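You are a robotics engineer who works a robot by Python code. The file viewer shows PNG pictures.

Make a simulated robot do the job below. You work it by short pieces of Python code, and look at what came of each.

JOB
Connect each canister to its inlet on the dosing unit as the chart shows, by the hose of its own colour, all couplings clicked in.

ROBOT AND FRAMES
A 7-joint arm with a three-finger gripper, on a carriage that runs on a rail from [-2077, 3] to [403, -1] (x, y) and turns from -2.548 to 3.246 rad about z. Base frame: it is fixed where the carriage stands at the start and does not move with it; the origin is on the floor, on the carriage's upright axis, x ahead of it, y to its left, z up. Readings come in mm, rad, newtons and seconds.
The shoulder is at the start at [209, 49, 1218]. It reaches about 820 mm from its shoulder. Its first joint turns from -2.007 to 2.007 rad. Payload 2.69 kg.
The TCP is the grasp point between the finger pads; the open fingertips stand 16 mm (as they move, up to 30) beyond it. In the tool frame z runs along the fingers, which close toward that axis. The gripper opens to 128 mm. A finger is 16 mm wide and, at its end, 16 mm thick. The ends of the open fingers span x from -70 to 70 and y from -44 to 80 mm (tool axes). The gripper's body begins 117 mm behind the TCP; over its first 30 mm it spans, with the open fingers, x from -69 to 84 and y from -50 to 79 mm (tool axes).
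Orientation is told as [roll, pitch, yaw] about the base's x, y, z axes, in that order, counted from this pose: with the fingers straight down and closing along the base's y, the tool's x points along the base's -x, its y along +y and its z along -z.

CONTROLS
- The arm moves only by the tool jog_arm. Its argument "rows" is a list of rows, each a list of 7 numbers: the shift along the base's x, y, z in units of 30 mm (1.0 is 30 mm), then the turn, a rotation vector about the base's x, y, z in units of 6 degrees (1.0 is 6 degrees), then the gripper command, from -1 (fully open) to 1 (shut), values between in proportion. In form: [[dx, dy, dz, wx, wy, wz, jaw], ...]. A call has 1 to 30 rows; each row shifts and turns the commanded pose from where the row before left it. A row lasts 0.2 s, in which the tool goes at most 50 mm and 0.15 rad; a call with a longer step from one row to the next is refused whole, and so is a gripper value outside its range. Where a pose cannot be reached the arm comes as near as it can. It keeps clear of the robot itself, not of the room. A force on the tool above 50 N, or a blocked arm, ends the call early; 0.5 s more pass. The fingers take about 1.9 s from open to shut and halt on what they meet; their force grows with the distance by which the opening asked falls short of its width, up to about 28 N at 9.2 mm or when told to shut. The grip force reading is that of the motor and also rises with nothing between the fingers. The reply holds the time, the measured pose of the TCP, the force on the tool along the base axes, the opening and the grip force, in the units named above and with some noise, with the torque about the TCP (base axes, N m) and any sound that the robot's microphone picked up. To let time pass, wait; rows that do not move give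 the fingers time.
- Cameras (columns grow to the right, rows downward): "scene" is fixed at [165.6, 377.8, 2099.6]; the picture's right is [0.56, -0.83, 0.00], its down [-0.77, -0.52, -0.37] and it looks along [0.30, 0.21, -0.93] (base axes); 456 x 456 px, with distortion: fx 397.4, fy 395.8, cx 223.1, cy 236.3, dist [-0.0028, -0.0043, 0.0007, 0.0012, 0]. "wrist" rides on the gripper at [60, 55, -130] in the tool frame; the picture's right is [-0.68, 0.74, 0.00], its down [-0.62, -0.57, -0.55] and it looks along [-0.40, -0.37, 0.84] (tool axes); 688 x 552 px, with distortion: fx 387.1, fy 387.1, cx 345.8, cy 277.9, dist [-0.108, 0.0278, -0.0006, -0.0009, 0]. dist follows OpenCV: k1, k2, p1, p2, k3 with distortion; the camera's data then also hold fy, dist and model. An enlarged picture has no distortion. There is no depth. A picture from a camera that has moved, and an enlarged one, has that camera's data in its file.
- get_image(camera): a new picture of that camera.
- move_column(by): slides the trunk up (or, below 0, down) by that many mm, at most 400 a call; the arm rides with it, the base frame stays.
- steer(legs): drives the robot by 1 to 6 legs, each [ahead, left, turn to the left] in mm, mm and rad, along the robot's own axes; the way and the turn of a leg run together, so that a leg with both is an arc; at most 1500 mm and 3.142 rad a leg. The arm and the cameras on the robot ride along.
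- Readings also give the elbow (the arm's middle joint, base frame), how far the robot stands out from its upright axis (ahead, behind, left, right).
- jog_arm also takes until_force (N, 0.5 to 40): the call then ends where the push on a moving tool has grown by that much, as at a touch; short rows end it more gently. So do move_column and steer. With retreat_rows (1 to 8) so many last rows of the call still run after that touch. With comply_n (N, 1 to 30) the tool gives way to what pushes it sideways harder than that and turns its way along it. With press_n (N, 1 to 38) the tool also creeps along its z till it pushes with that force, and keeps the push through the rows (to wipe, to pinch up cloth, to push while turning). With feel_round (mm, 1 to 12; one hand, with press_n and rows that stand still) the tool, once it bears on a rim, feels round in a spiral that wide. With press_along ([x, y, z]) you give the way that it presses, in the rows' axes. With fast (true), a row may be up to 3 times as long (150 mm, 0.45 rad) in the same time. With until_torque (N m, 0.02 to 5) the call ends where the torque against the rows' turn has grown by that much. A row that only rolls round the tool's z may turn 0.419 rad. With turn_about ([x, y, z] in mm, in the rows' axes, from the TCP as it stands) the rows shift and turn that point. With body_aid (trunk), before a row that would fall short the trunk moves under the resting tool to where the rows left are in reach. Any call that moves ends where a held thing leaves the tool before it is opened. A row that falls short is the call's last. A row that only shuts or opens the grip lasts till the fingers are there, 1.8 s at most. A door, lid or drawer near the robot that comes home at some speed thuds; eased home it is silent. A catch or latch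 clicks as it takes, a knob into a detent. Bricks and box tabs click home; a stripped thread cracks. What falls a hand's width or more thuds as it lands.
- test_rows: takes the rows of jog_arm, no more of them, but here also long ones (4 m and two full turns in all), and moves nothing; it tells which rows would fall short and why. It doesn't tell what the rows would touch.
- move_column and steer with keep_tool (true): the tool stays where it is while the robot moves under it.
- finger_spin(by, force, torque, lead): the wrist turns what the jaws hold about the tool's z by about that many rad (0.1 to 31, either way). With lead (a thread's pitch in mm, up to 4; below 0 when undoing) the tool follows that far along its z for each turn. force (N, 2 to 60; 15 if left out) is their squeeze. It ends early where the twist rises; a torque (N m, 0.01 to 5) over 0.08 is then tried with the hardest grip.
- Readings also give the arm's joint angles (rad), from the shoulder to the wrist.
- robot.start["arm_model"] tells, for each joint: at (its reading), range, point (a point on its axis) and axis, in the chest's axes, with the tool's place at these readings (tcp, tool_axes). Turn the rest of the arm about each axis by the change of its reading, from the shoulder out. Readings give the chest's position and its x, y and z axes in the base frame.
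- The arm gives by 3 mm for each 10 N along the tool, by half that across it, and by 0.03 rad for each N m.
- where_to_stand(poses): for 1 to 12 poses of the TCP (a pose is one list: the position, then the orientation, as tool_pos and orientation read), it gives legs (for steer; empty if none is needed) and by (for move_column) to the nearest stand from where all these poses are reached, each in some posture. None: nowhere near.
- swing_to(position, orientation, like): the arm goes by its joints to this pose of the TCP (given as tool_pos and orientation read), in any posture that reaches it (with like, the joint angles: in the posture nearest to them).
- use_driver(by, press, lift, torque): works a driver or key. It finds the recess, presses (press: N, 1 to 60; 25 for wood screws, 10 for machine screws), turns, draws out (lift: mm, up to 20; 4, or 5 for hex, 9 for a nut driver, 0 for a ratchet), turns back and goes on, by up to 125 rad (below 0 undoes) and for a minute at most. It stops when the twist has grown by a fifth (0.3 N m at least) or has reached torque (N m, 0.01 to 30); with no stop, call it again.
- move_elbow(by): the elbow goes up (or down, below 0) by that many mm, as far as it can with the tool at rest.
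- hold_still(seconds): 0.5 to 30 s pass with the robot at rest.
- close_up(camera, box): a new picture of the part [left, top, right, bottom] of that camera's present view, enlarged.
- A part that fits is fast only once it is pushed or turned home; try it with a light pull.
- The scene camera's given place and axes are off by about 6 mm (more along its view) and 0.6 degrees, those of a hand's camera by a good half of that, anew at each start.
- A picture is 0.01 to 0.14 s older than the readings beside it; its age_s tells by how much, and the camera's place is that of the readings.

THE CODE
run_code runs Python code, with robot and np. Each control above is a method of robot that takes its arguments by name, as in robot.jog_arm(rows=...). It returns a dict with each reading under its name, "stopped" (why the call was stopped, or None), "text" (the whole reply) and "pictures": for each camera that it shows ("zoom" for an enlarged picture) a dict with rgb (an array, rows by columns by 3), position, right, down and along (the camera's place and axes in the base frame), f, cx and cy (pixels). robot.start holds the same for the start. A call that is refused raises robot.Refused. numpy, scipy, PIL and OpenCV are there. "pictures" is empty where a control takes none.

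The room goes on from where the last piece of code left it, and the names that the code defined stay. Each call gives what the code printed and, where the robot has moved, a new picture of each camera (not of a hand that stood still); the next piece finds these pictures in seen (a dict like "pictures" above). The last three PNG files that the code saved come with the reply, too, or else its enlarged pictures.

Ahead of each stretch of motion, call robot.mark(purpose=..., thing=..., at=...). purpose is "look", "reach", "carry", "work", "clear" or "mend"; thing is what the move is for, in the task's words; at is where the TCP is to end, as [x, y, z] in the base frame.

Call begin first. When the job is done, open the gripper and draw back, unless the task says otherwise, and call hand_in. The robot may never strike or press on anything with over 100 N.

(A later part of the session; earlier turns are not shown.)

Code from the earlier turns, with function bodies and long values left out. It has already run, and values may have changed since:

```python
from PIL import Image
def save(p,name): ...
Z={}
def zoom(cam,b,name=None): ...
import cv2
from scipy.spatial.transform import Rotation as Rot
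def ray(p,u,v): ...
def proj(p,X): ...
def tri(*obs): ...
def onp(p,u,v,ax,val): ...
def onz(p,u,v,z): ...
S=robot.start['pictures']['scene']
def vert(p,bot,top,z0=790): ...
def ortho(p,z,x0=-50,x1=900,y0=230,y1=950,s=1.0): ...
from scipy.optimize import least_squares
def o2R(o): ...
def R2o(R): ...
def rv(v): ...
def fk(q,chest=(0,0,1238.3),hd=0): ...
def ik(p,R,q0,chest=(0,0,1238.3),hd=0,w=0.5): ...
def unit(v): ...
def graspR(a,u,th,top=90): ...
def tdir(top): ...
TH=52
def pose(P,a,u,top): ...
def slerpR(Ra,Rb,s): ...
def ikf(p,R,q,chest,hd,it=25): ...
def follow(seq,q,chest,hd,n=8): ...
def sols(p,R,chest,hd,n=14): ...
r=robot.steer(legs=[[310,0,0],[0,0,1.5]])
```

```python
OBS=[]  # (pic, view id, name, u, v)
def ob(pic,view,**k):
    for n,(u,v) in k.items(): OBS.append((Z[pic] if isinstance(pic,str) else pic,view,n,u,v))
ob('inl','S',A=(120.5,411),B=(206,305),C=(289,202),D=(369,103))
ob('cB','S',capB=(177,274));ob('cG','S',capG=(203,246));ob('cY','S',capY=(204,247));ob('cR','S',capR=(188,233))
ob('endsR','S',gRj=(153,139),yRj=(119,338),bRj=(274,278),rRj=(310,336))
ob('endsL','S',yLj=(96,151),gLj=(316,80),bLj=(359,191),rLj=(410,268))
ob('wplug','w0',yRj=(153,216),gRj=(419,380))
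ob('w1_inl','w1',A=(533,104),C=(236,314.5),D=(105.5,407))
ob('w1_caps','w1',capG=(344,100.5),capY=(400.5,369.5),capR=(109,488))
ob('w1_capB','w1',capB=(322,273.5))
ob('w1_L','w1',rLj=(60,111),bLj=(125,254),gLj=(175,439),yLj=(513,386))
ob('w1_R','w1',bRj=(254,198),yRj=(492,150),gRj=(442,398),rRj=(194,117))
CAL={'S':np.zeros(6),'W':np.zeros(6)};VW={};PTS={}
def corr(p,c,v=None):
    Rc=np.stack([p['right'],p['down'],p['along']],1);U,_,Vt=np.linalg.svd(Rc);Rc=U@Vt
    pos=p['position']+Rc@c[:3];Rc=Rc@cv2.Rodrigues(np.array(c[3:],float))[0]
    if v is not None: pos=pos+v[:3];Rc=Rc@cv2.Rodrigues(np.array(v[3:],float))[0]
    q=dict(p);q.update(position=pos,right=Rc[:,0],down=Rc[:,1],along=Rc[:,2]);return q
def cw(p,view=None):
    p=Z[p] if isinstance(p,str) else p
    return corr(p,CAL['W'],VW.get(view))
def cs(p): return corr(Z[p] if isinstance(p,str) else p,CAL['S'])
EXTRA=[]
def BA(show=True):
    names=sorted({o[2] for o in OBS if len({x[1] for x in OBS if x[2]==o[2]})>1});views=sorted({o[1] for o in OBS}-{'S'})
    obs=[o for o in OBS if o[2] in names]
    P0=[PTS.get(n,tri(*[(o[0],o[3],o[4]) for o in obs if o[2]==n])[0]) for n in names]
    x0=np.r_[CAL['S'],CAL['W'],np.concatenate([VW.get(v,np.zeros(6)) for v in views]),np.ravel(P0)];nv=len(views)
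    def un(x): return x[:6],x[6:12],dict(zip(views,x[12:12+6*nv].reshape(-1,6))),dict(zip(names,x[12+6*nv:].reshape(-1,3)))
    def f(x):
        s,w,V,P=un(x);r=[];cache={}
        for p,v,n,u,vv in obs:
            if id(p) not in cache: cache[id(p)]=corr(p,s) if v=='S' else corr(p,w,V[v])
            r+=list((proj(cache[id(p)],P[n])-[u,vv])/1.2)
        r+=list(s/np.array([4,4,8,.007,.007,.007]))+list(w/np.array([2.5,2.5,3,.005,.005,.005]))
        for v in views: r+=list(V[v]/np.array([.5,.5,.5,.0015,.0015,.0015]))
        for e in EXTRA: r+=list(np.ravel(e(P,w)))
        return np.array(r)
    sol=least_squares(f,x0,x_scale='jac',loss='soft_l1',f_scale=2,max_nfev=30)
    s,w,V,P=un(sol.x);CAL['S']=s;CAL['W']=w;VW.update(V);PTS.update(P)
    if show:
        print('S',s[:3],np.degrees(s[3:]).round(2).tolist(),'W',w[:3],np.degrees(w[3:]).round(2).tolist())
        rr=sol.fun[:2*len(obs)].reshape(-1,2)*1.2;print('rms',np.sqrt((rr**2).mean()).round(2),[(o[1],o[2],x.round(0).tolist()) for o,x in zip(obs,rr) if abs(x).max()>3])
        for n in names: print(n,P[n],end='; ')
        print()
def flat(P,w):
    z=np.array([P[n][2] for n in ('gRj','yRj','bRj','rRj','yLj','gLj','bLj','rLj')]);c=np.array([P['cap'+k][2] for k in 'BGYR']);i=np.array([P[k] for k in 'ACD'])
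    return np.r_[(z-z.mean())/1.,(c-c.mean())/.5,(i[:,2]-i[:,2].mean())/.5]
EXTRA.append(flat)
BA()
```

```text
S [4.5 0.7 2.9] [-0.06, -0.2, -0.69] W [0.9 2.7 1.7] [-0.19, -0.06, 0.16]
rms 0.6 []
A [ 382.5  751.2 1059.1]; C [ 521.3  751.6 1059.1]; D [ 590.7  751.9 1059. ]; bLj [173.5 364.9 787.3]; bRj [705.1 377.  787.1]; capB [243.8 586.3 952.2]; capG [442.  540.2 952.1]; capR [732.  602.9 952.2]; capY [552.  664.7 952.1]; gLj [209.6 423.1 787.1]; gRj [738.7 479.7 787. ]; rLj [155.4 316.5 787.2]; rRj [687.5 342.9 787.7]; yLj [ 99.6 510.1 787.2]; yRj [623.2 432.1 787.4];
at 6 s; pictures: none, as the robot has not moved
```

```python
ST={}
def upd(r):
    ST['p']=np.array(r['tool_pos'],float);ST['R']=o2R(r['orientation']);ST['q']=np.array(r['joint angles']);ST['w']=r['gripper_width'];ST['r']=r
    ST['chest']=np.array(r['chest position']);ST['hd']=np.arctan2(r['chest axes'][0][1],r['chest axes'][0][0])
    return r
def brief(r):
    upd(r)
    extra=[l for l in r['text'].split('\n') if not l.startswith(('time_s','tool_pos','orientation','force:','torque','gripper_width','finger_force','joint angles','elbow','trunk','robot x','stands','chest'))]
    print('t',r['time_s'],'p',r['tool_pos'],'o',r['orientation'],'F',r['force'],'T',r['torque'],'w',r['gripper_width'],'ff',r['finger_force'],'q',np.round(r['joint angles'],2).tolist(),'cz',r['chest position'][2],'STOP',r['stopped'],extra)
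    return r
upd(r);ST['jaw']=-1.
def jaw(w): return float(np.clip(1-2*w/128,-1,1))
from scipy.interpolate import PchipInterpolator,CubicSpline
def mkrows(wps,vmax=38,wmax=0.12,start=None,ease=True,nmin=1):
    """wps: list of (p,R,jaw); smooth path through them"""
    p0,Ra,j0=start if start is not None else (ST['p'],ST['R'],ST['jaw'])
    P=[p0]+[np.array(w[0],float) for w in wps];Rs=[Ra]+[w[1] for w in wps];J=[j0]+[w[2] for w in wps]
    d=[max(np.linalg.norm(P[i+1]-P[i])/vmax,Rot.from_matrix(Rs[i+1]@Rs[i].T).magnitude()/wmax,1e-3) for i in range(len(wps))]
    T=np.r_[0,np.cumsum(d)];f=PchipInterpolator(T,np.array(P)) if len(P)>2 else (lambda t:P[0]+(P[1]-P[0])*t/T[1])
    n=max(int(np.ceil(T[-1]+(2 if ease else 0))),nmin)
    while True:
        wts=np.ones(n)
        if ease and n>=5: wts[0]=wts[-1]=.35;wts[1]=wts[-2]=.75
        ts=np.cumsum(wts)/wts.sum()*T[-1];rows=[];pp,RR=p0,Ra
        for t in ts:
            i=min(np.searchsorted(T,t-1e-9)-1,len(d)-1);s=(t-T[i])/d[i];p=f(t);R=slerpR(Rs[i],Rs[i+1],s)
            rows.append([*((p-pp)/30),*(Rot.from_matrix(R@RR.T).as_rotvec()/np.radians(6)),J[i]+(J[i+1]-J[i])*min(s,1)]);pp,RR=p,R
        a=np.array(rows)
        if np.linalg.norm(a[:,:3],axis=1).max()*30<49 and np.linalg.norm(a[:,3:6],axis=1).max()*np.radians(6)<.148: break
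        n+=1
    a[:,6]=np.clip(a[:,6],-1,1)
    return a.tolist()
def run(rows,**k):
    for i in range(0,len(rows),30):
        r=brief(robot.jog_arm(rows=rows[i:i+30],**k));ST['jaw']=rows[min(i+29,len(rows)-1)][6]
        if r['stopped']: break
    return r
def test(rows):
    t=robot.test_rows(rows=rows[:30])['text'];print(len(rows),'rows:',t);return t
def axis_pts(pic,tip,joint,z,view=None,scene=False):
    p=cs(pic) if scene else cw(pic,view);a=onz(p,*tip,z);b=onz(p,*joint,z);return b,unit(a-b),np.linalg.norm(a-b)
print(axis_pts('w1_yL',(381,204),(245,300),787.2,'w1'))
pw=cw('w1_yL','w1')
for q in [(334,204),(359,254),(267,253),(293,302),(240,291),(251,310),(269,263),(286,295),(344,217),(355,238)]: print(q,onz(pw,*q,787.2))
j,a,_=axis_pts('w1_yL',(381,204),(245,300),787.2,'w1')
Pg=j+a*5;pg,Rg=pose(Pg,a,[0,0,1],90);print(pg)
rows=mkrows([(pg-90*Rg[:,2]+[0,-10,130],Rg,jaw(30))]);test(rows)
```

```text
(array([100. , 510.5, 787.2]), array([-1. ,  0.2,  0. ]), np.float64(47.35542376756997))
(334, 204) [ 63.7 510.5 787.2]
(359, 254) [ 67.2 526.6 787.2]
(267, 253) [ 86.6 505.6 787.2]
(293, 302) [ 90.  521.9 787.2]
(240, 291) [ 99.4 507.5 787.2]
(251, 310) [100.5 514.  787.2]
(269, 263) [ 88.  508.2 787.2]
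(286, 295) [ 90.2 518.8 787.2]
(344, 217) [ 63.9 515.4 787.2]
(355, 238) [ 65.2 522.3 787.2]
[106.3 509.1 805. ]
13 rows: every row is in reach
at 6 s; pictures: scene, wrist
```

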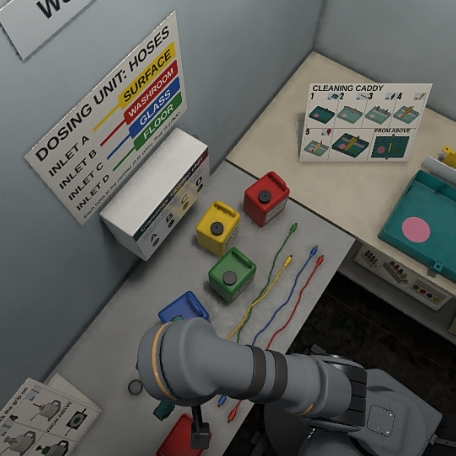

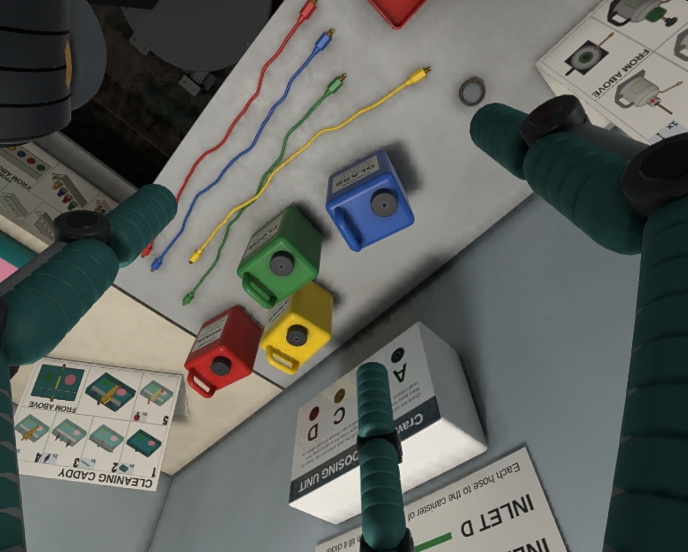

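```python
robot.mark(purpose="reach",thing="yellow hose, left coupling",at=[float(x) for x in pg])
run(rows)
zoom('wrist',[250,170,450,330],'w2_f')
```

```text
t 8.6 p [174.1, 481.9, 990.2] o [0.907, 0.003, 1.348] F [0.4, 0.5, -0.8] T [0.0, 0.04, -0.01] w 29.9 ff 0.0 q [-0.05, 0.31, 0.86, 2.48, 1.34, 1.05, -2.1] cz 1238.2 STOP None ["joints allow a turn about the tool's z of: [5.061, -1.396]"]
at 9 s; pictures: scene, wrist, w2_f.png
```

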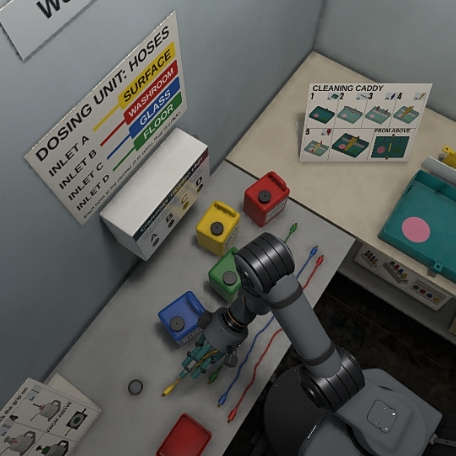

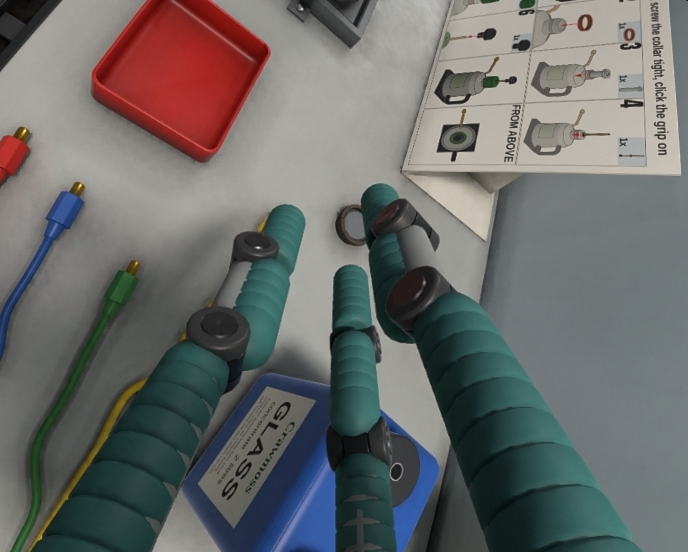

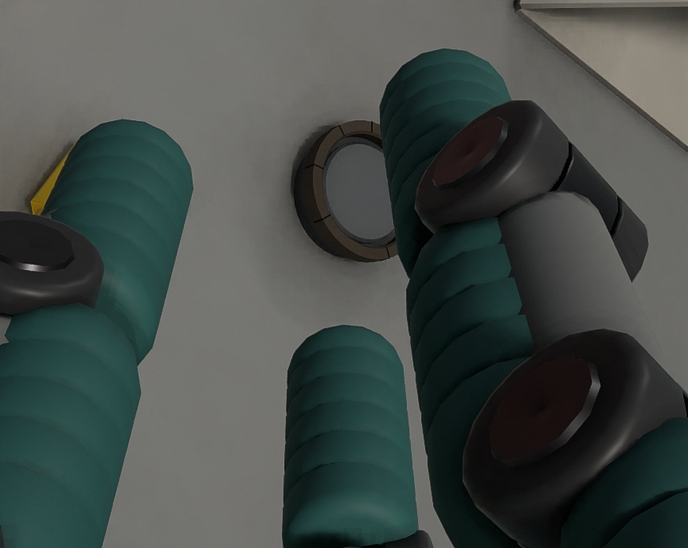

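```python
W2=seen['wrist'];T2=(ST['p'].copy(),ST['R'].copy())
zoom('scene',[170,320,250,400],'s2_hand')
zoom('wrist',[0,110,190,330],'w2_L')
def overlay(pic,pts,name,circ=None):
    im=np.asarray(pic['rgb']).astype(np.uint8).copy()
    for X in pts:
        u,v=proj(pic,X);cv2.circle(im,(int(u*8),int(v*8)),12,(255,0,255),-1,cv2.LINE_AA,3)
        if circ: cv2.circle(im,(int(u*8),int(v*8)),int(8*circ*pic['f']/((X-pic['position'])@pic['along'])),(255,255,0),1,cv2.LINE_AA,3)
    Image.fromarray(im).save(name+'.png')
p,R=T2
overlay(cw('w2_f'),[p+R@(23*tdir(a)+[0,0,z]) for a in (90,210,330) for z in (8,14,20)],'ov',8)
save(Z['s2_hand'],'s2_hand.png');save(Z['w2_L'],'w2_L.png')
```

```text
at 9 s; pictures: ov.png, s2_hand.png, w2_L.png
```

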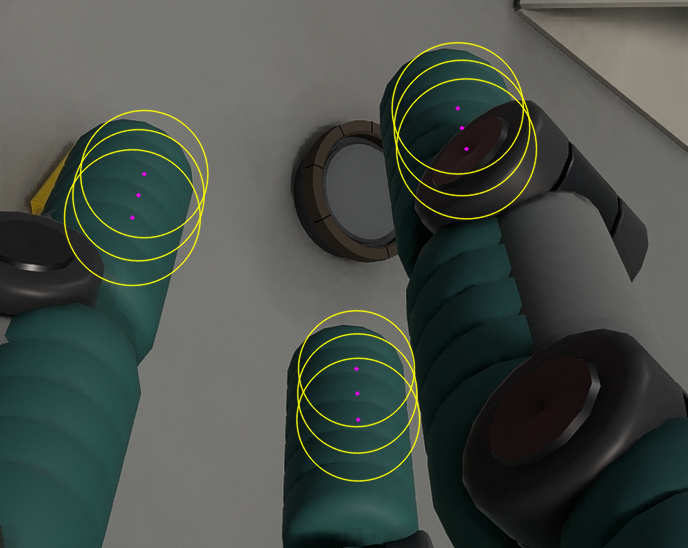

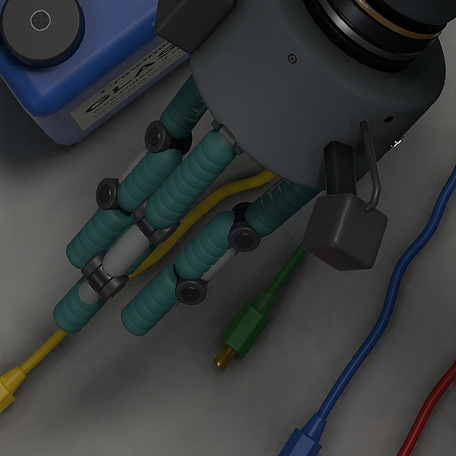

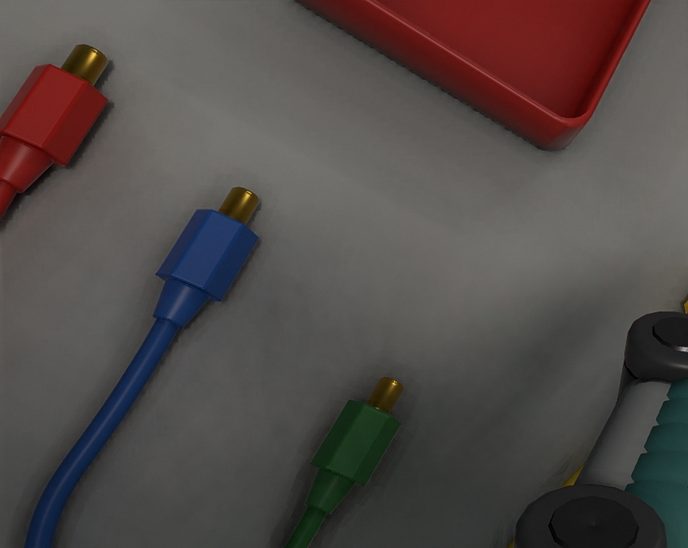

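```python
def teal(p):
    a=cv2.GaussianBlur(np.asarray(p['rgb']).astype(np.float32),(0,0),1.0)
    return (((a[...,1]+a[...,2])/2-a[...,0])/(a.sum(2)/3+8)>0.3)&(abs(a[...,1]-a[...,2])<0.3*a[...,1])
def sil(p,box,step=6):
    m=teal(p).astype(np.uint8);m=cv2.morphologyEx(m,cv2.MORPH_CLOSE,np.ones((5,5),np.uint8))
    c=np.concatenate([x[:,0] for x in cv2.findContours(m,cv2.RETR_EXTERNAL,cv2.CHAIN_APPROX_NONE)[0] if len(x)>100])
    k=np.zeros(len(c),bool)
    for b in box: k|=(c[:,0]>b[0])&(c[:,0]<b[2])&(c[:,1]>b[1])&(c[:,1]<b[3])
    return c[k][::step]
S0=robot.start;TS=(np.array(S0['tool_pos']),o2R(S0['orientation']));T1=(np.array([172.2,436.1,1380.9]),o2R([-0.001,-0.002,1.504]))
def toTool(pic,T):
    p,R=T;q=dict(pic);q.update(position=R.T@(pic['position']-p),right=R.T@pic['right'],down=R.T@pic['down'],along=R.T@pic['along']);return q
for k,T in (('w2_f',T2),('wf',TS),('w1_inl',T1)):
    q=toTool(Z[k],T);print(q['position'].round(2).tolist(),q['right'].round(4).tolist(),q['down'].round(4).tolist())
FS=[('w2_f',T2,330,0,[(78,100,220,335)]),('w2_f',T2,210,0,[(270,310,430,500)]),('w2_f',T2,90,0,[(370,30,505,95),(370,90,400,215)]),
    ('w1_inl',T1,210,1,[(310,120,530,470)]),('w1_yL',T1,90,1,[(580,415,684,545)]),('w1_R',T1,330,1,[(3,195,125,270)])]
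FP=[];ims=[]
for k,T,ang,op,box in FS:
    s=sil(Z[k],box);FP.append((toTool(Z[k],T),ang,op,s));im=np.asarray(Z[k]['rgb']).astype(np.uint8).copy()
    for u,v in s: cv2.circle(im,(int(u),int(v)),2,(255,0,255),-1)
    ims.append(cv2.resize(im,None,fx=.5,fy=.5))
Image.fromarray(np.vstack([np.hstack(ims[:3]),np.hstack(ims[3:])])).save('ov.png')
def fres(w,g):
    r,fil,L0,L1,R0_,R1_=g;out=[]
    for pic,ang,op,s in FP:
        c=corr(pic,w);d=np.outer((s[:,0]-c['cx'])/c['f'],c['right'])+np.outer((s[:,1]-c['cy'])/c['f'],c['down'])+c['along'];d/=np.linalg.norm(d,axis=1)[:,None]
        C=tdir(ang)*(R0_,R1_)[op];L=(L0,L1)[op]
        t=np.arange(100,240,.5);X=c['position']+d[:,None,:]*t[None,:,None]-C
        a=np.hypot(X[...,0],X[...,1])-(r-fil);b=X[...,2]-(L-fil)
        sd=np.hypot(np.maximum(a,0),np.maximum(b,0))+np.minimum(np.maximum(a,b),0)-fil
        out.append(sd.min(1))
    return np.concatenate(out)
s=least_squares(lambda x:np.r_[fres(x[:6],x[6:])/.3,x[:6]/[2.5,2.5,3,.005,.005,.005],(x[9]-16)/1,(x[11]-72)/1],np.r_[np.zeros(6),8,4,23,16,23,72],loss='soft_l1')
print(s.x[:3],np.degrees(s.x[3:6]).round(2).tolist(),s.x[6:].round(2).tolist(),np.std(fres(s.x[:6],s.x[6:])))
```

```text
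[58.84, 54.31, -130.25] [-0.6751, 0.7377, -0.0009] [-0.616, -0.5643, -0.5497]
[59.02, 54.47, -130.9] [-0.676, 0.7369, -0.0025] [-0.6154, -0.5663, -0.5481]
[61.32, 55.98, -129.88] [-0.676, 0.7369, 0.0023] [-0.6174, -0.5646, -0.5478]
[2.4 9.8 4.5] [2.59, -0.01, -0.46] [7.83, -5.7, 19.95, 15.76, 23.31, 74.02] 1.6445861696019144
at 9 s; pictures: ov.png
```

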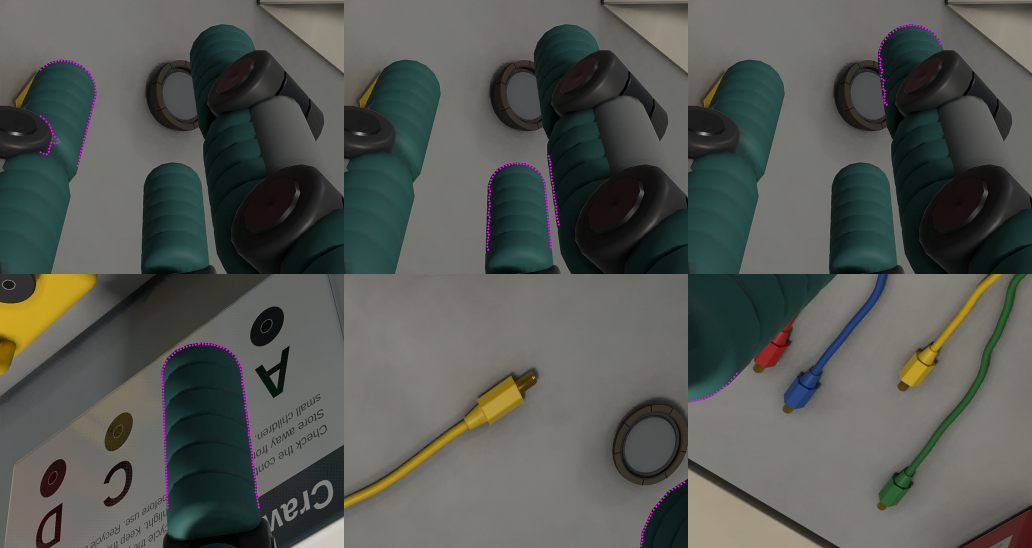

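```python
rs=[robot.get_image(camera='wrist') for i in range(8)]
print(rs[0].keys())
for r_ in rs: print(r_.get('tool_pos'),r_.get('orientation'),r_['pictures']['wrist']['position'],r_['pictures']['wrist']['along'].round(4).tolist())
print(Z['w2_f']['position'],Z['w2_L']['position'],W2['position'],robot.start['pictures']['wrist']['position'],Z['wf']['position'],Z['wplug']['position'])
```

```text
dict_keys(['stopped', 'text', 'taken', 'pictures'])
None None [ 228.6  409.6 1113.4] [-0.3299, 0.4886, -0.8078]
None None [ 228.6  409.6 1113.4] [-0.3299, 0.4886, -0.8078]
None None [ 228.6  409.6 1113.4] [-0.3299, 0.4886, -0.8078]
None None [ 228.6  409.6 1113.4] [-0.3299, 0.4886, -0.8078]
None None [ 228.6  409.6 1113.4] [-0.3299, 0.4886, -0.8078]
None None [ 228.6  409.6 1113.4] [-0.3299, 0.4886, -0.8078]
None None [ 228.6  409.6 1113.4] [-0.3299, 0.4886, -0.8078]
None None [ 228.6  409.6 1113.4] [-0.3299, 0.4886, -0.8078]
[ 228.6  409.6 1113.4] [ 228.6  409.6 1113.4] [ 228.6  409.6 1113.4] [ 367.1  221.5 1512. ] [ 367.1  221.5 1512. ] [ 367.1  221.5 1512. ]
at 9 s; pictures: none, as the robot has not moved
```

```python
az=np.arctan2(55,60);sn=0.5485;cn=np.sqrt(1-sn*sn)
MR=np.stack([[-np.sin(az),np.cos(az),0],[-cn*np.cos(az),-cn*np.sin(az),-sn],[-sn*np.cos(az),-sn*np.sin(az),cn]],1);MP=np.array([60.,55,-130])
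def toolOf(pic):
    Rc=np.stack([pic['right'],pic['down'],pic['along']],1);U,_,Vt=np.linalg.svd(Rc);R=U@Vt@MR.T
    return pic['position']-R@MP,R
def inTool(pic):
    q=dict(pic);q.update(position=MP,right=MR[:,0],down=MR[:,1],along=MR[:,2]);return q
for k in ('wf','w1_inl','w2_f'): p,R=toolOf(Z[k]);print(p,R2o(R).round(4).tolist())
FS=[('w2_f',330,0,[(78,100,220,200),(150,200,220,335)]),('w2_f',210,0,[(270,310,404,365),(270,310,300,500),(395,370,411,420)]),('w2_f',90,0,[(370,30,505,95),(370,90,400,215)]),
    ('w1_inl',210,1,[(310,120,530,470)]),('w1_yL',90,1,[(580,415,684,545)]),('w1_R',330,1,[(3,195,125,270)])]
FP=[(inTool(Z[k]),ang,op,sil(Z[k],box,8)) for k,ang,op,box in FS]
a=FP[1];s_=a[3];FP[1]=(a[0],a[1],a[2],s_[~((s_[:,0]>406)&(s_[:,1]<395))&~((s_[:,0]>409))])
s=least_squares(lambda x:np.r_[fres(x[:6],x[6:])/.3,x[:6]/[2.5,2.5,3,.005,.005,.005],(x[9]-16)/1,(x[11]-72)/1,(x[7]-4)/2],np.r_[np.zeros(6),8,4,23,16,23,72],loss='cauchy')
print(s.x[:3],np.degrees(s.x[3:6]).round(2).tolist(),s.x[6:].round(2).tolist(),np.std(fres(s.x[:6],s.x[6:])));print(fres(s.x[:6],s.x[6:]))
```

```text
[ 427.3  166.8 1382. ] [0.0031, -0.0023, -0.0014]
[ 171.3  434.5 1380.7] [-0.0022, 0.0002, 1.5036]
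[175.1 483.1 989.9] [0.9067, 0.0013, 1.3472]
[2.9 2.1 6.5] [0.52, -0.06, 0.27] [7.77, 3.52, 29.52, 16.0, 23.57, 73.5] 0.2137708665958327
[-0.1 -0.1 -0.  -0.1 -0.1 -0.6 -0.6 -0.5 -0.5 -0.5 -0.4 -0.4 -0.4 -0.3 -0.2 -0.3 -0.2 -0.1 -0.2 -0.   0.   0.1  0.1  0.2 -0.   0.1  0.1 -0.   0.1 -0.1 -0.
 -0.  -0.1 -0.1 -0.2 -0.1  0.2  0.1  0.1  0.2  0.2  0.1  0.1 -0.1  0.   0.  -0.3 -0.1 -0.1 -0.3 -0.2 -0.1 -0.  -0.3 -0.2 -0.1 -0.1 -0.3 -0.3 -0.2 -0.1 -0.
 -0.1  0.   0.  -0.  -0.1 -0.   0.   0.   0.   0.1  0.1  0.1  0.1  0.2 -0.  -0.1  0.  -0.1 -0.   0.  -0.   0.1  0.1  0.2  0.2 -0.1  0.1  0.2 -0.3 -0.1  0.2
 -0.4 -0.2 -0.1 -0.1 -0.3 -0.1 -0.1 -0.4 -0.2 -0.2 -0.2 -0.2 -0.3 -0.2 -0.2 -0.2 -0.1 -0.  -0.1 -0.  -0.1 -0.   0.   0.1  0.1  0.2  0.2  0.2  0.3  0.2  0.2
  0.1  0.1  0.1  0.1  0.1  0.1  0.1  0.1  0.   0.1  0.1  0.1  0.2  0.1  0.   0.   0.1  0.1  0.1  0.1  0.1  0.   0.   0.1  0.1  0.   0.   0.1  0.1  0.  -0.
 -0.   0.2  0.2  0.1  0.   0.   0.1  0.1  0.1  0.1  0.1  0.1  0.   0.1  0.1  0.1  0.1  0.1  0.1  0.   0.1  0.1  0.1  0.1  0.1  0.   0.   0.1  0.1  0.1  0.1
  0.   0.   0.1  0.1  0.1  0.1  0.   0.1  0.2  0.1  0.1 -0.  -0.  -0.  -0.1 -0.1 -0.  -0.2 -0.2 -0.2 -0.1 -0.1 -0.1 -0.1 -0.1  0.   0.   0.  -0.   0.   0.1
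  0.1  0.1  0.1  0.1 -1.4 -1.2 -0.9 -0.7 -0.6 -0.4 -0.3 -0.2 -0.1  0.   0.1  0.1 -0. ]
at 9 s; pictures: none, as the robot has not moved
```

```python
zoom('wrist',[340,420,455,512],'w2_capB');zoom('wrist',[20,160,160,330],'w2_L2');zoom('scene',[175,350,215,390],'s2_tips')
```

```text
at 9 s; pictures: w2_capB.png, w2_L2.png, s2_tips.png
```

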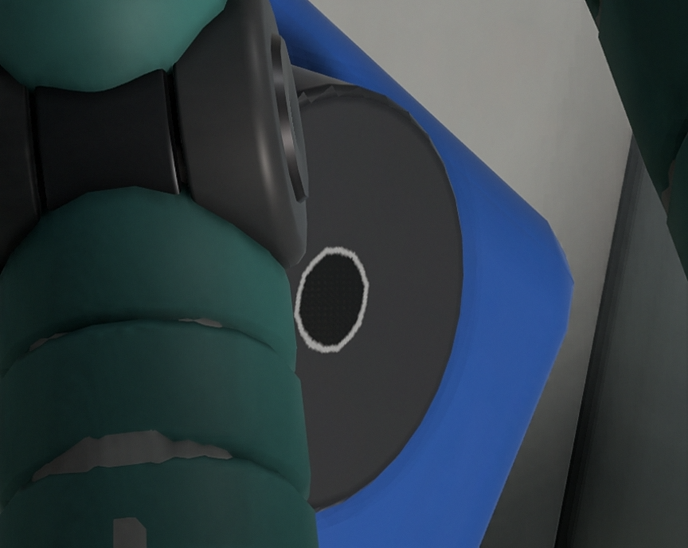

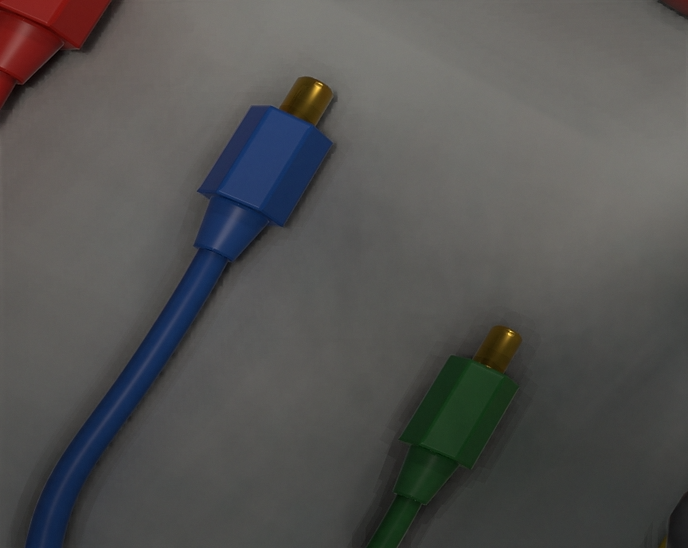

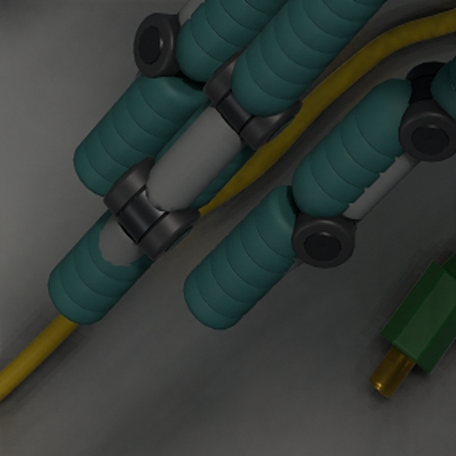

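```python
ob('w2_capB','w2',capB=(331.5,300))
ob('w2_L2','w2',bLj=(213,253),gLj=(410,500))
BA()
s=least_squares(lambda x:np.r_[fres(CAL['W'],x)/.3,(x[1]-4)/2],np.r_[8,4,23,16,23,72],loss='cauchy');print(s.x.round(2).tolist(),np.std(fres(CAL['W'],s.x)))
p,R=toolOf(Z['w2_f'])
overlay(cs('s2_tips'),[p+R@(23*tdir(a)+[0,0,z]) for a in (90,210,330) for z in (0,10,20,30)],'ov')
overlay(cw('w2_f'),[p+R@(23*tdir(a)+[0,0,z]) for a in (90,210,330) for z in (20,)],'ov2',8)
```

```text
S [ 4.9 -1.3  0.8] [0.02, -0.22, -0.46] W [2.3 0.3 8.4] [-0.26, -0.11, 0.35]
rms 0.59 []
A [ 388.8  759.4 1045.3]; C [ 529.9  759.4 1045.3]; D [ 600.5  759.4 1045.2]; bLj [174.7 367.9 769.3]; bRj [715.  378.4 768.7]; capB [247.3 592.6 935.8]; capG [448.6 544.9 935.8]; capR [743.8 607.7 936. ]; capY [561.  671.2 935.9]; gLj [212.  427.3 768.6]; gRj [749.6 482.7 768.7]; rLj [156.3 318.9 768.9]; rRj [696.9 343.8 769.3]; yLj [100.3 515.8 768.9]; yRj [632.  434.6 769.1]; 
[7.84, -1.24, 24.93, 9.43, 22.79, 69.36] 1.0311269709076272
at 9 s; pictures: ov.png, ov2.png
```

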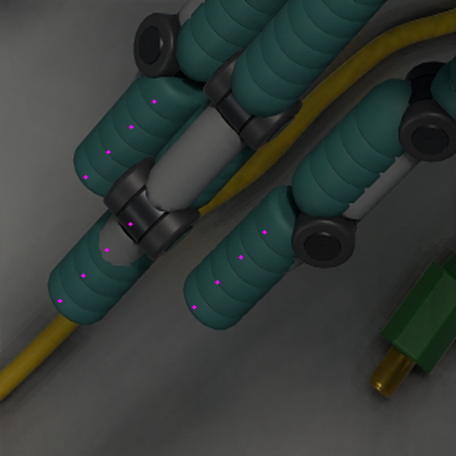

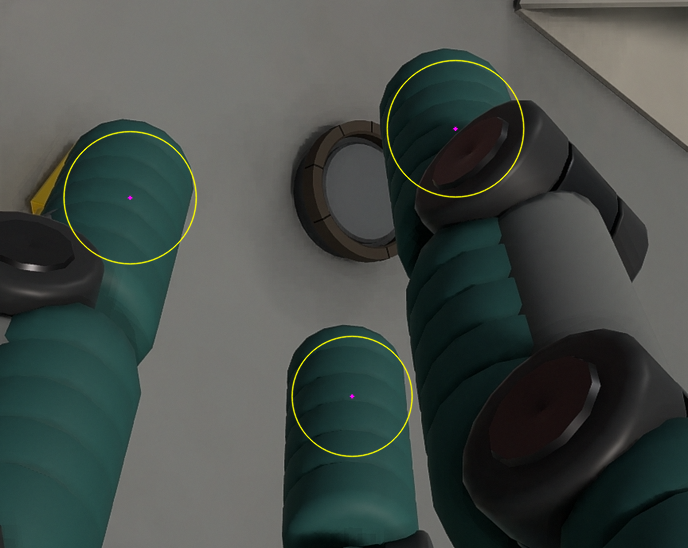

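```python
G0=np.array([7.8,3.6,29.5,16,23.3,73])
wref=np.r_[2.9,2.1,6.5,np.radians([.52,-.06,.27])]
# linearised finger constraint with the finger shape marginalised
def fingerfac():
    x0=np.r_[wref,G0]
    F=lambda x:np.r_[fres(x[:6],x[6:])/.8,(x[6]-8)/.3,(x[7]-4)/1,(x[8]-29.5)/1,(x[9]-16)/1,(x[10]-23)/.4,(x[11]-72)/1]
    f0=F(x0);wt=np.ones(len(f0));wt[:-6]=abs(f0[:-6])<.7
    st=np.r_[[.2]*3,[.001]*3,[.2]*6];J=np.stack([(F(x0+np.eye(12)[i]*st[i])-F(x0-np.eye(12)[i]*st[i]))/(2*st[i]) for i in range(12)],1)*wt[:,None];f0=f0*wt
    Pj=np.eye(len(f0))-J[:,6:]@np.linalg.pinv(J[:,6:]);Qq,Rr=np.linalg.qr(Pj@J[:,:6]);b=Qq.T@Pj@f0
    return lambda P,w:Rr@(w-wref)+b
EXTRA[:]=[flat,fingerfac()]
BA()
s=least_squares(lambda x:np.r_[fres(CAL['W'],x)/.3,(x[1]-4)/2],G0,loss='cauchy');print(s.x.round(2).tolist(),np.std(fres(CAL['W'],s.x)))
for v in VW: print(v,VW[v][:3],np.degrees(VW[v][3:]).round(2).tolist())
```

```text
S [ 4.  -0.8  2.3] [-0.01, -0.23, -0.49] W [ 3.1 -0.1  9. ] [-0.18, -0.12, 0.32]
rms 0.59 []
A [ 387.5  759.4 1045.1]; C [ 528.4  759.4 1045.1]; D [ 598.8  759.5 1045. ]; bLj [173.9 368.3 769.6]; bRj [713.3 379.  769.1]; capB [246.2 592.7 936.1]; capG [447.2 545.2 936.1]; capR [741.8 608.  936.2]; capY [559.3 671.3 936.1]; gLj [211.1 427.6 769. ]; gRj [747.8 483.1 769. ]; rLj [155.6 319.3 769.2]; rRj [695.3 344.5 769.7]; yLj [ 99.5 515.9 769.2]; yRj [630.5 435.2 769.4]; 
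[7.66, -0.21, 26.64, 13.72, 23.27, 72.68] 0.22919776697602923
w0 [-0.  -0.1  0. ] [-0.02, -0.02, -0.0]
w1 [0.  0.2 0. ] [-0.05, 0.03, 0.03]
w2 [-0.1 -0.1 -0. ] [0.01, -0.02, -0.01]
at 9 s; pictures: none, as the robot has not moved
```

```python
pz=zoom('scene',[160,270,280,390],'s2_body')
p,R=toolOf(Z['w2_f'])
overlay(cs('s2_body'),[p+R@np.array([r_*np.cos(a),r_*np.sin(a),z]) for r_,z in ((60,-117),(60,-170)) for a in np.arange(0,6.28,.3)]+[p+R@np.array([-80,0,z]) for z in (-120,-150,-180)],'ov')
pz=Z['grip'];p,R=toolOf(Z['wf'])
overlay(cs('grip'),[p+R@np.array([r_*np.cos(a),r_*np.sin(a),z]) for r_,z in ((60,-117),(60,-170)) for a in np.arange(0,6.28,.3)]+[p+R@np.array([-80,0,z]) for z in (-120,-150,-180)],'ov2')
save(Z['s2_body'],'s2_body.png')
```

```text
at 9 s; pictures: ov.png, ov2.png, s2_body.png
```

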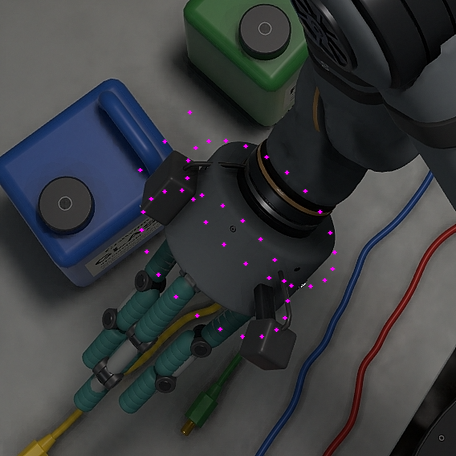

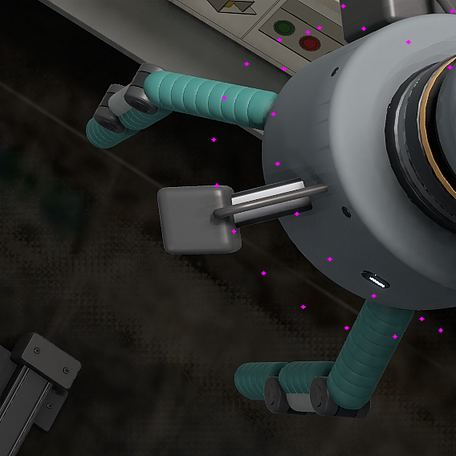

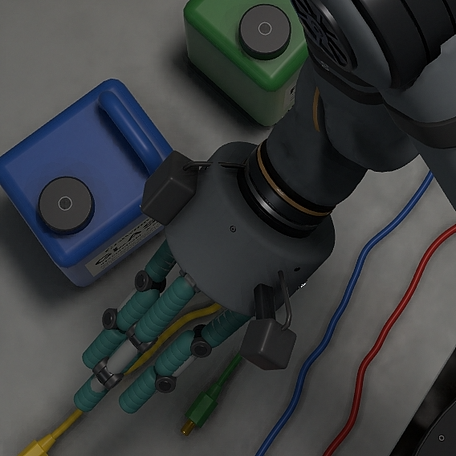

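```python
im=Image.fromarray(np.asarray(S['rgb']).astype(np.uint8)).crop((376,250,456,380)).resize((480,780),Image.BICUBIC);im.save('crop.png')
Ta=toolOf(Z['wf']);Tb=toolOf(Z['w2_f'])
pa=toTool(cs('grip'),Ta);pb=toTool(cs('s2_body'),Tb)
print('cam box',tri((pa,199,219),(pb,269,341)))
for z in (-120,-135,-150,-165): print(z,[onz(pb,*q,z) for q in [(169,187),(143,190),(172,153),(160,224)]],onz(pa,345,38,z))
```

```text
cam box (array([  63.8,   54.9, -145. ]), array([1.2, 1.2]))
-120 [array([ -59.2,  -12.7, -120. ]), array([ -66.3,   13.2, -120. ]), array([ -79.8,  -44.3, -120. ]), array([ -40.2,   24.5, -120. ])] [ -44.6   31.  -120. ]
-135 [array([ -54.9,   10. , -135. ]), array([ -61.8,   35.2, -135. ]), array([ -74.9,  -20.8, -135. ]), array([ -36.4,   46.3, -135. ])] [ -37.1   35.5 -135. ]
-150 [array([ -50.5,   32.8, -150. ]), array([ -57.2,   57.3, -150. ]), array([ -70. ,    2.8, -150. ]), array([ -32.5,   68. , -150. ])] [ -29.5   40.  -150. ]
-165 [array([ -46.2,   55.5, -165. ]), array([ -52.7,   79.3, -165. ]), array([ -65.2,   26.3, -165. ]), array([ -28.7,   89.8, -165. ])] [ -21.9   44.5 -165. ]
at 9 s; pictures: crop.png
```

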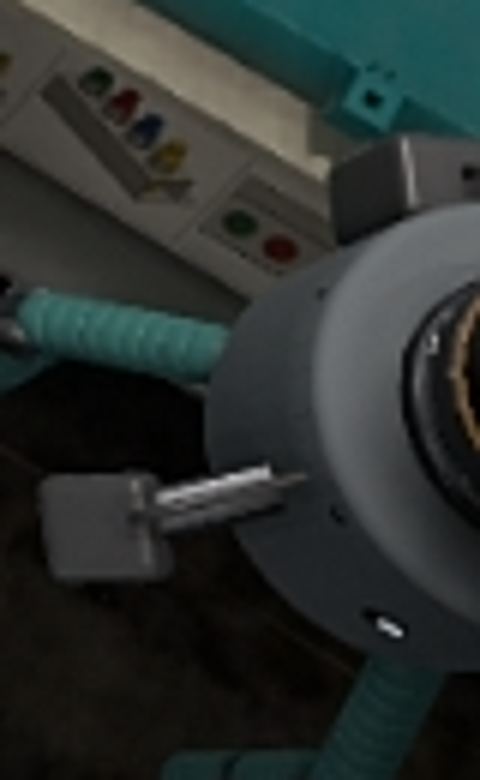

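```python
CC={'B':('cB',[(165,404),(412,218),(268,34),(35,205)]),'G':('cG',[(215,382),(414,168),(236,10),(34,208)]),'Y':('cY',[(238,374),(386,145),(186,36),(40,255)]),'R':('cR',[(190,362),(384,193),(228,48),(30,200)])}
def world():
    global BOX,ZT
    ZT=PTS['bLj'][2]-7;zc=PTS['capB'][2];BOX={}
    for k,(pic,qs) in CC.items():
        c=np.array([onz(cs(pic),*q,zc-22) for q in qs]);m=c.mean(0);ex=unit(c[1]-c[0]+c[2]-c[3]);Rb=np.stack([ex,np.cross([0,0,1],ex),[0,0,1]],1)
        hx=np.linalg.norm(c[1]-c[0]+c[2]-c[3])/4;hy=np.linalg.norm(c[3]-c[0]+c[2]-c[1])/4
        BOX[k]=(np.array([m[0],m[1],(ZT+zc-16)/2]),Rb,np.array([hx,hy,(zc-16-ZT)/2]))
        BOX[k+'h']=(np.array([m[0],m[1],zc])+ex*(hx-16),Rb,np.array([8,42,20]))
        BOX[k+'c']=(PTS['cap'+k]-[0,0,10],Rb,np.array([18,18,10]))
    A,D=PTS['A'],PTS['D'];BOX['unit']=((A+D)/2+[0,60,55],np.eye(3),np.array([160,60,92]))
    BOX['table']=(np.array([0,570,ZT-50]),np.eye(3),np.array([870,295,50]));BOX['wall']=(np.array([0,915,1000]),np.eye(3),np.array([2000,50,1000]))
world()
for k in 'BGYR': print(k,BOX[k][0],np.degrees(np.arctan2(BOX[k][1][1,0],BOX[k][1][0,0])).round(1),BOX[k][2])
def handpts(w=25):
    P=[]
    for z in (-120,-135,-150,-170): P+=[(*(45*tdir(a)[:2]),z,7) for a in range(0,360,20)]
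    for z in (-190,-220,-250,-280,-310): P+=[(0,0,z,48)]
    P+=[(-50,28,-148,24),(63,55,-140,26)]
    for a in (90,210,330):
        for r_,z,s in ((w/2+14,-8,12),(w/2+18,-28,11),(w/2+22,-50,13),(38,-80,11),(38,-105,11)): P.append((*(r_*tdir(a)[:2]),z,s))
    return np.array(P,float)
def clear(p,R,w=25,skip=()):
    H=handpts(w);X=p+H[:,:3]@R.T;o={}
    for k,(c,Rb,h) in BOX.items():
        if k in skip: continue
        d=abs((X-c)@Rb)-h;o[k]=float((np.linalg.norm(np.maximum(d,0),axis=1)+np.minimum(d.max(1),0)-H[:,3]).min())
    return [(k,round(v)) for k,v in sorted(o.items(),key=lambda x:x[1])[:3]]
LT=24.5
def pose(P,a,u,top,th=None,Rf=14.7):
    R=graspR(a,u,th or TH,top);return np.array(P,float)-R@(np.array([0,0,LT])-Rf/2*tdir(top)),R
j,a,_=axis_pts('w1_yL',(381,204),(245,300),PTS['yLj'][2],'w1');print(j,a.round(3).tolist(),_)
for dy in (0,-4,-8):
    for top in (90,210): print('yL',dy,top,clear(*pose(j+a*5,rv([0,0,np.radians(dy)])@a,[0,0,1],top)))
for n in ('gRj','yRj','bRj','rRj'):
    for top in (90,330): print(n,top,clear(*pose(PTS[n]+[5,0,0],[1,0,0],[0,0,1],top)))
for n in ('gLj','bLj'): print(n,clear(*pose(PTS[n]-[5,0,0],[-1,0,0],[0,0,1],90)))
for k in 'BGYR': print('cap',k,clear(*pose(PTS['cap'+k]+[0,0,30],[0,0,-1],[-1,0,0],90)))
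for k in 'ACD': print(k,clear(*pose(PTS[k]-[0,30,0],[0,1,0],[0,0,1],330)))
```

```text
B [278.  597.1 841.3] -17.9 [61.3 50.  78.7]
G [477.4 554.5 841.3] -8.6 [60.3 50.7 78.7]
Y [586.5 686.6 841.3] 4.0 [61.1 50.5 78.7]
R [771.9 614.3 841.3] -13.6 [60.3 50.9 78.7]
[ 99.9 516.3 769.2] [-0.975, 0.224, 0.0] 48.04457149923124
yL 0 90 [('B', -2), ('table', 10), ('Bc', 18)]
yL 0 210 [('table', 10), ('B', 17), ('Bh', 24)]
yL -4 90 [('B', 6), ('table', 10), ('Bc', 26)]
yL -4 210 [('table', 10), ('B', 28), ('Bh', 39)]
yL -8 90 [('table', 10), ('B', 14), ('Bc', 34)]
yL -8 210 [('table', 10), ('B', 36), ('Bh', 52)]
gRj 90 [('Gh', -25), ('G', -19), ('table', 10)]
gRj 330 [('Gh', -25), ('G', -19), ('table', 10)]
yRj 90 [('G', -12), ('Gh', -3), ('table', 10)]
yRj 330 [('G', 8), ('table', 10), ('Gh', 26)]
bRj 90 [('table', 10), ('G', 68), ('Gh', 78)]
bRj 330 [('table', 10), ('G', 68), ('Gh', 78)]
rRj 90 [('table', 10), ('G', 93), ('Gh', 104)]
rRj 330 [('table', 10), ('G', 101), ('Gh', 113)]
gLj [('table', 10), ('B', 29), ('G', 39)]
bLj [('table', 10), ('B', 95), ('G', 102)]
cap B [('Bc', 32), ('B', 40), ('Bh', 72)]
cap G [('Gc', 33), ('G', 41), ('Bh', 52)]
cap Y [('unit', 14), ('Yc', 33), ('Y', 41)]
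cap R [('Rc', 32), ('R', 40), ('Yh', 49)]
A [('unit', 23), ('Bh', 121), ('wall', 128)]
C [('unit', 23), ('Yc', 113), ('Yh', 114)]
D [('unit', 23), ('Yh', 92), ('Yc', 113)]
at 9 s; pictures: none, as the robot has not moved
```

```python
TH=44
for dy in (0,-4,-8): print('yL',dy,clear(*pose(j+a*5,rv([0,0,np.radians(dy)])@a,[0,0,1],90)))
for dy in (0,10,20): print('gR',dy,clear(*pose(PTS['gRj']+[5,0,0],rv([0,0,np.radians(dy)])@[1,0,0],[0,0,1],330)))
ag=rv([0,0,np.radians(-5)])@a
pg,Rg=pose(j+a*6,ag,[0,0,1],90)
pre=pg-60*Rg[:,2]+[0,0,10]
for s in np.linspace(0,1,6): print(clear(ST['p']+(pre-ST['p'])*s,slerpR(ST['R'],Rg,s),30))
rows=mkrows([(pre,Rg,jaw(30))],vmax=30);t=robot.test_rows(rows=rows)['text'];print(t,pre)
```

```text
yL 0 [('B', 0), ('table', 14), ('Bc', 20)]
yL -4 [('B', 6), ('table', 14), ('Bc', 25)]
yL -8 [('B', 13), ('table', 14), ('Bc', 31)]
gR 0 [('Gh', 1), ('table', 14), ('G', 17)]
gR 10 [('table', 14), ('Gh', 26), ('G', 31)]
gR 20 [('table', 14), ('G', 54), ('Gh', 55)]
[('B', 79), ('Bh', 84), ('Bc', 84)]
[('B', 60), ('Bh', 70), ('Bc', 71)]
[('B', 48), ('Bh', 58), ('Bc', 60)]
[('B', 39), ('Bh', 49), ('Bc', 57)]
[('B', 38), ('Bh', 43), ('Bc', 53)]
[('B', 32), ('Bc', 37), ('Bh', 41)]
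every row is in reach [144.9 501.1 845.1]
at 9 s; pictures: scene, wrist
```

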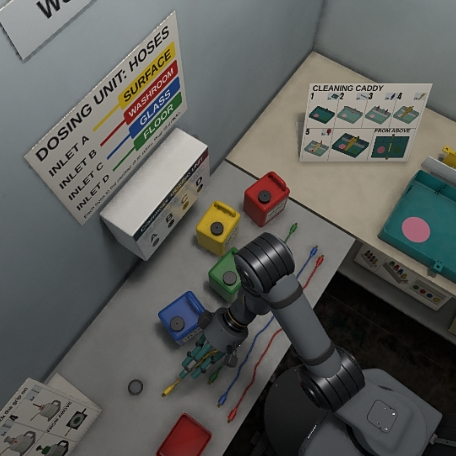

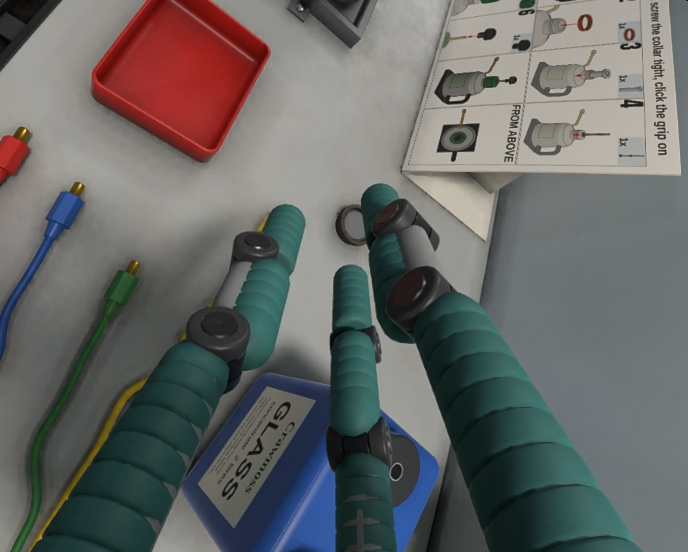

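```python
ag=rv([0,0,np.radians(-8)])@a
pg,Rg=pose(j+a*6,ag,[0,0,1],90)
pre=pg-55*Rg[:,2]+[0,0,5]
robot.mark(purpose="reach",thing="yellow hose, left coupling",at=[float(x) for x in pg])
run(mkrows([(pre,Rg,jaw(22))],vmax=30))
zoom('wrist',[265,130,425,290],'w3')
print(toolOf(Z['w3'])[0],pre)
```

```text
t 11.1 p [139.6, 501.4, 836.9] o [0.771, -0.003, 1.206] F [0.1, 0.1, -0.4] T [0.02, -0.02, 0.0] w 22.2 ff 0.1 q [-0.3, 0.44, 1.36, 2.21, 1.8, 1.07, -2.4] cz 1238.1 STOP None ["joints allow a turn about the tool's z of: [5.411, -1.745]"]
[142.5 500.8 837.5] [140.7 499.8 836.5]
at 11 s; pictures: scene, wrist, w3.png
```

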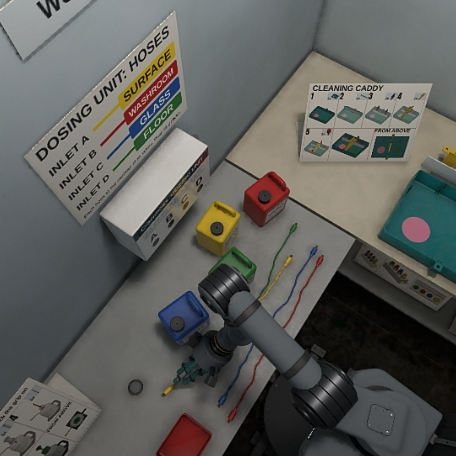

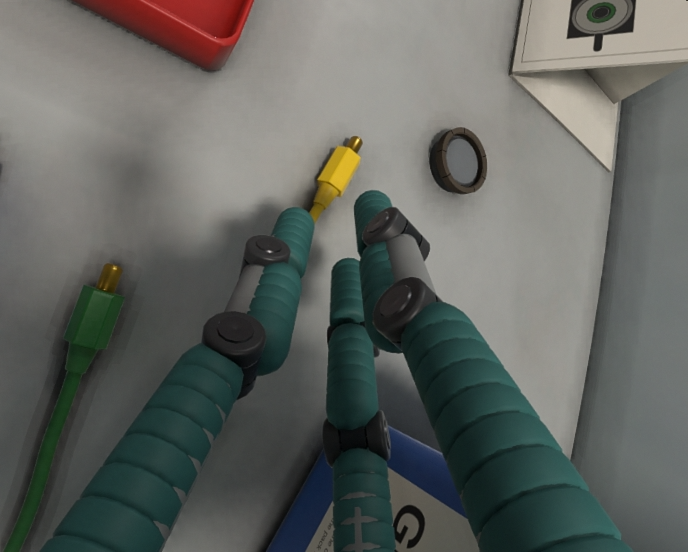

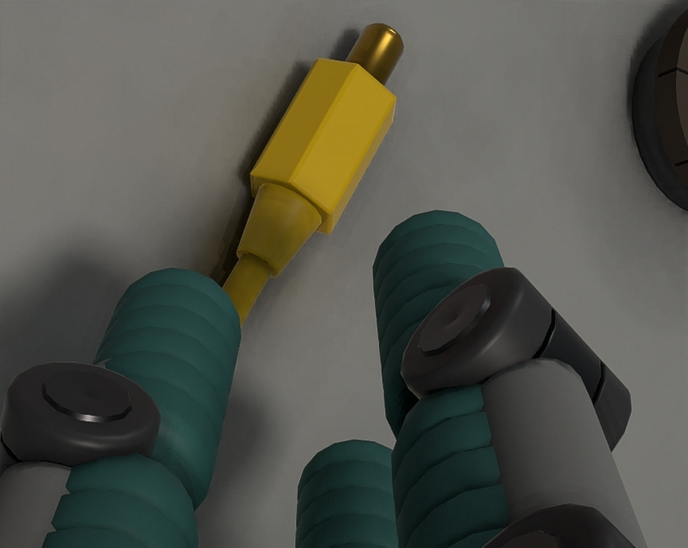

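```python
zoom('wrist',[20,250,170,400],'w3_g')
def plugwire(F,a,u,hr=8.,hl=24.,cl=12.,nl=12.):
    """F: centre of hex front face; a: nipple direction; u: normal of a flat"""
    a=unit(a);u=unit(u-a*(u@a));s=np.cross(u,a);L=[]
    ring=lambda c,r,n,ph=0:[c+r*(np.cos(t+ph)*s+np.sin(t+ph)*u) for t in np.linspace(0,2*np.pi,n+1)]
    f=ring(F,hr,6);b=ring(F-a*hl,hr,6);L+=[f,b]+[[x,y] for x,y in zip(f,b)]
    L+=[ring(F-a*hl,5.4,16),ring(F-a*(hl+cl),3.4,16),ring(F+a*(nl-1),3.4,16),[F-a*(hl+cl),F+a*nl]]
    return L
def wire(pic,L,name):
    im=np.asarray(pic['rgb']).astype(np.uint8).copy()
    for l in L: cv2.polylines(im,[(np.array([proj(pic,x) for x in l])*8).astype(np.int32)],False,(255,0,255),1,cv2.LINE_AA,3)
    Image.fromarray(im).save(name+'.png')
wire(cw('w3'),plugwire(j+a*36,a,np.array([0,0,1.])),'ov')
wire(cw('w1_yL','w1'),plugwire(j+a*36,a,np.array([0,0,1.])),'ov2')
save(Z['w3_g'],'w3_g.png')
```

```text
at 11 s; pictures: ov.png, ov2.png, w3_g.png
```

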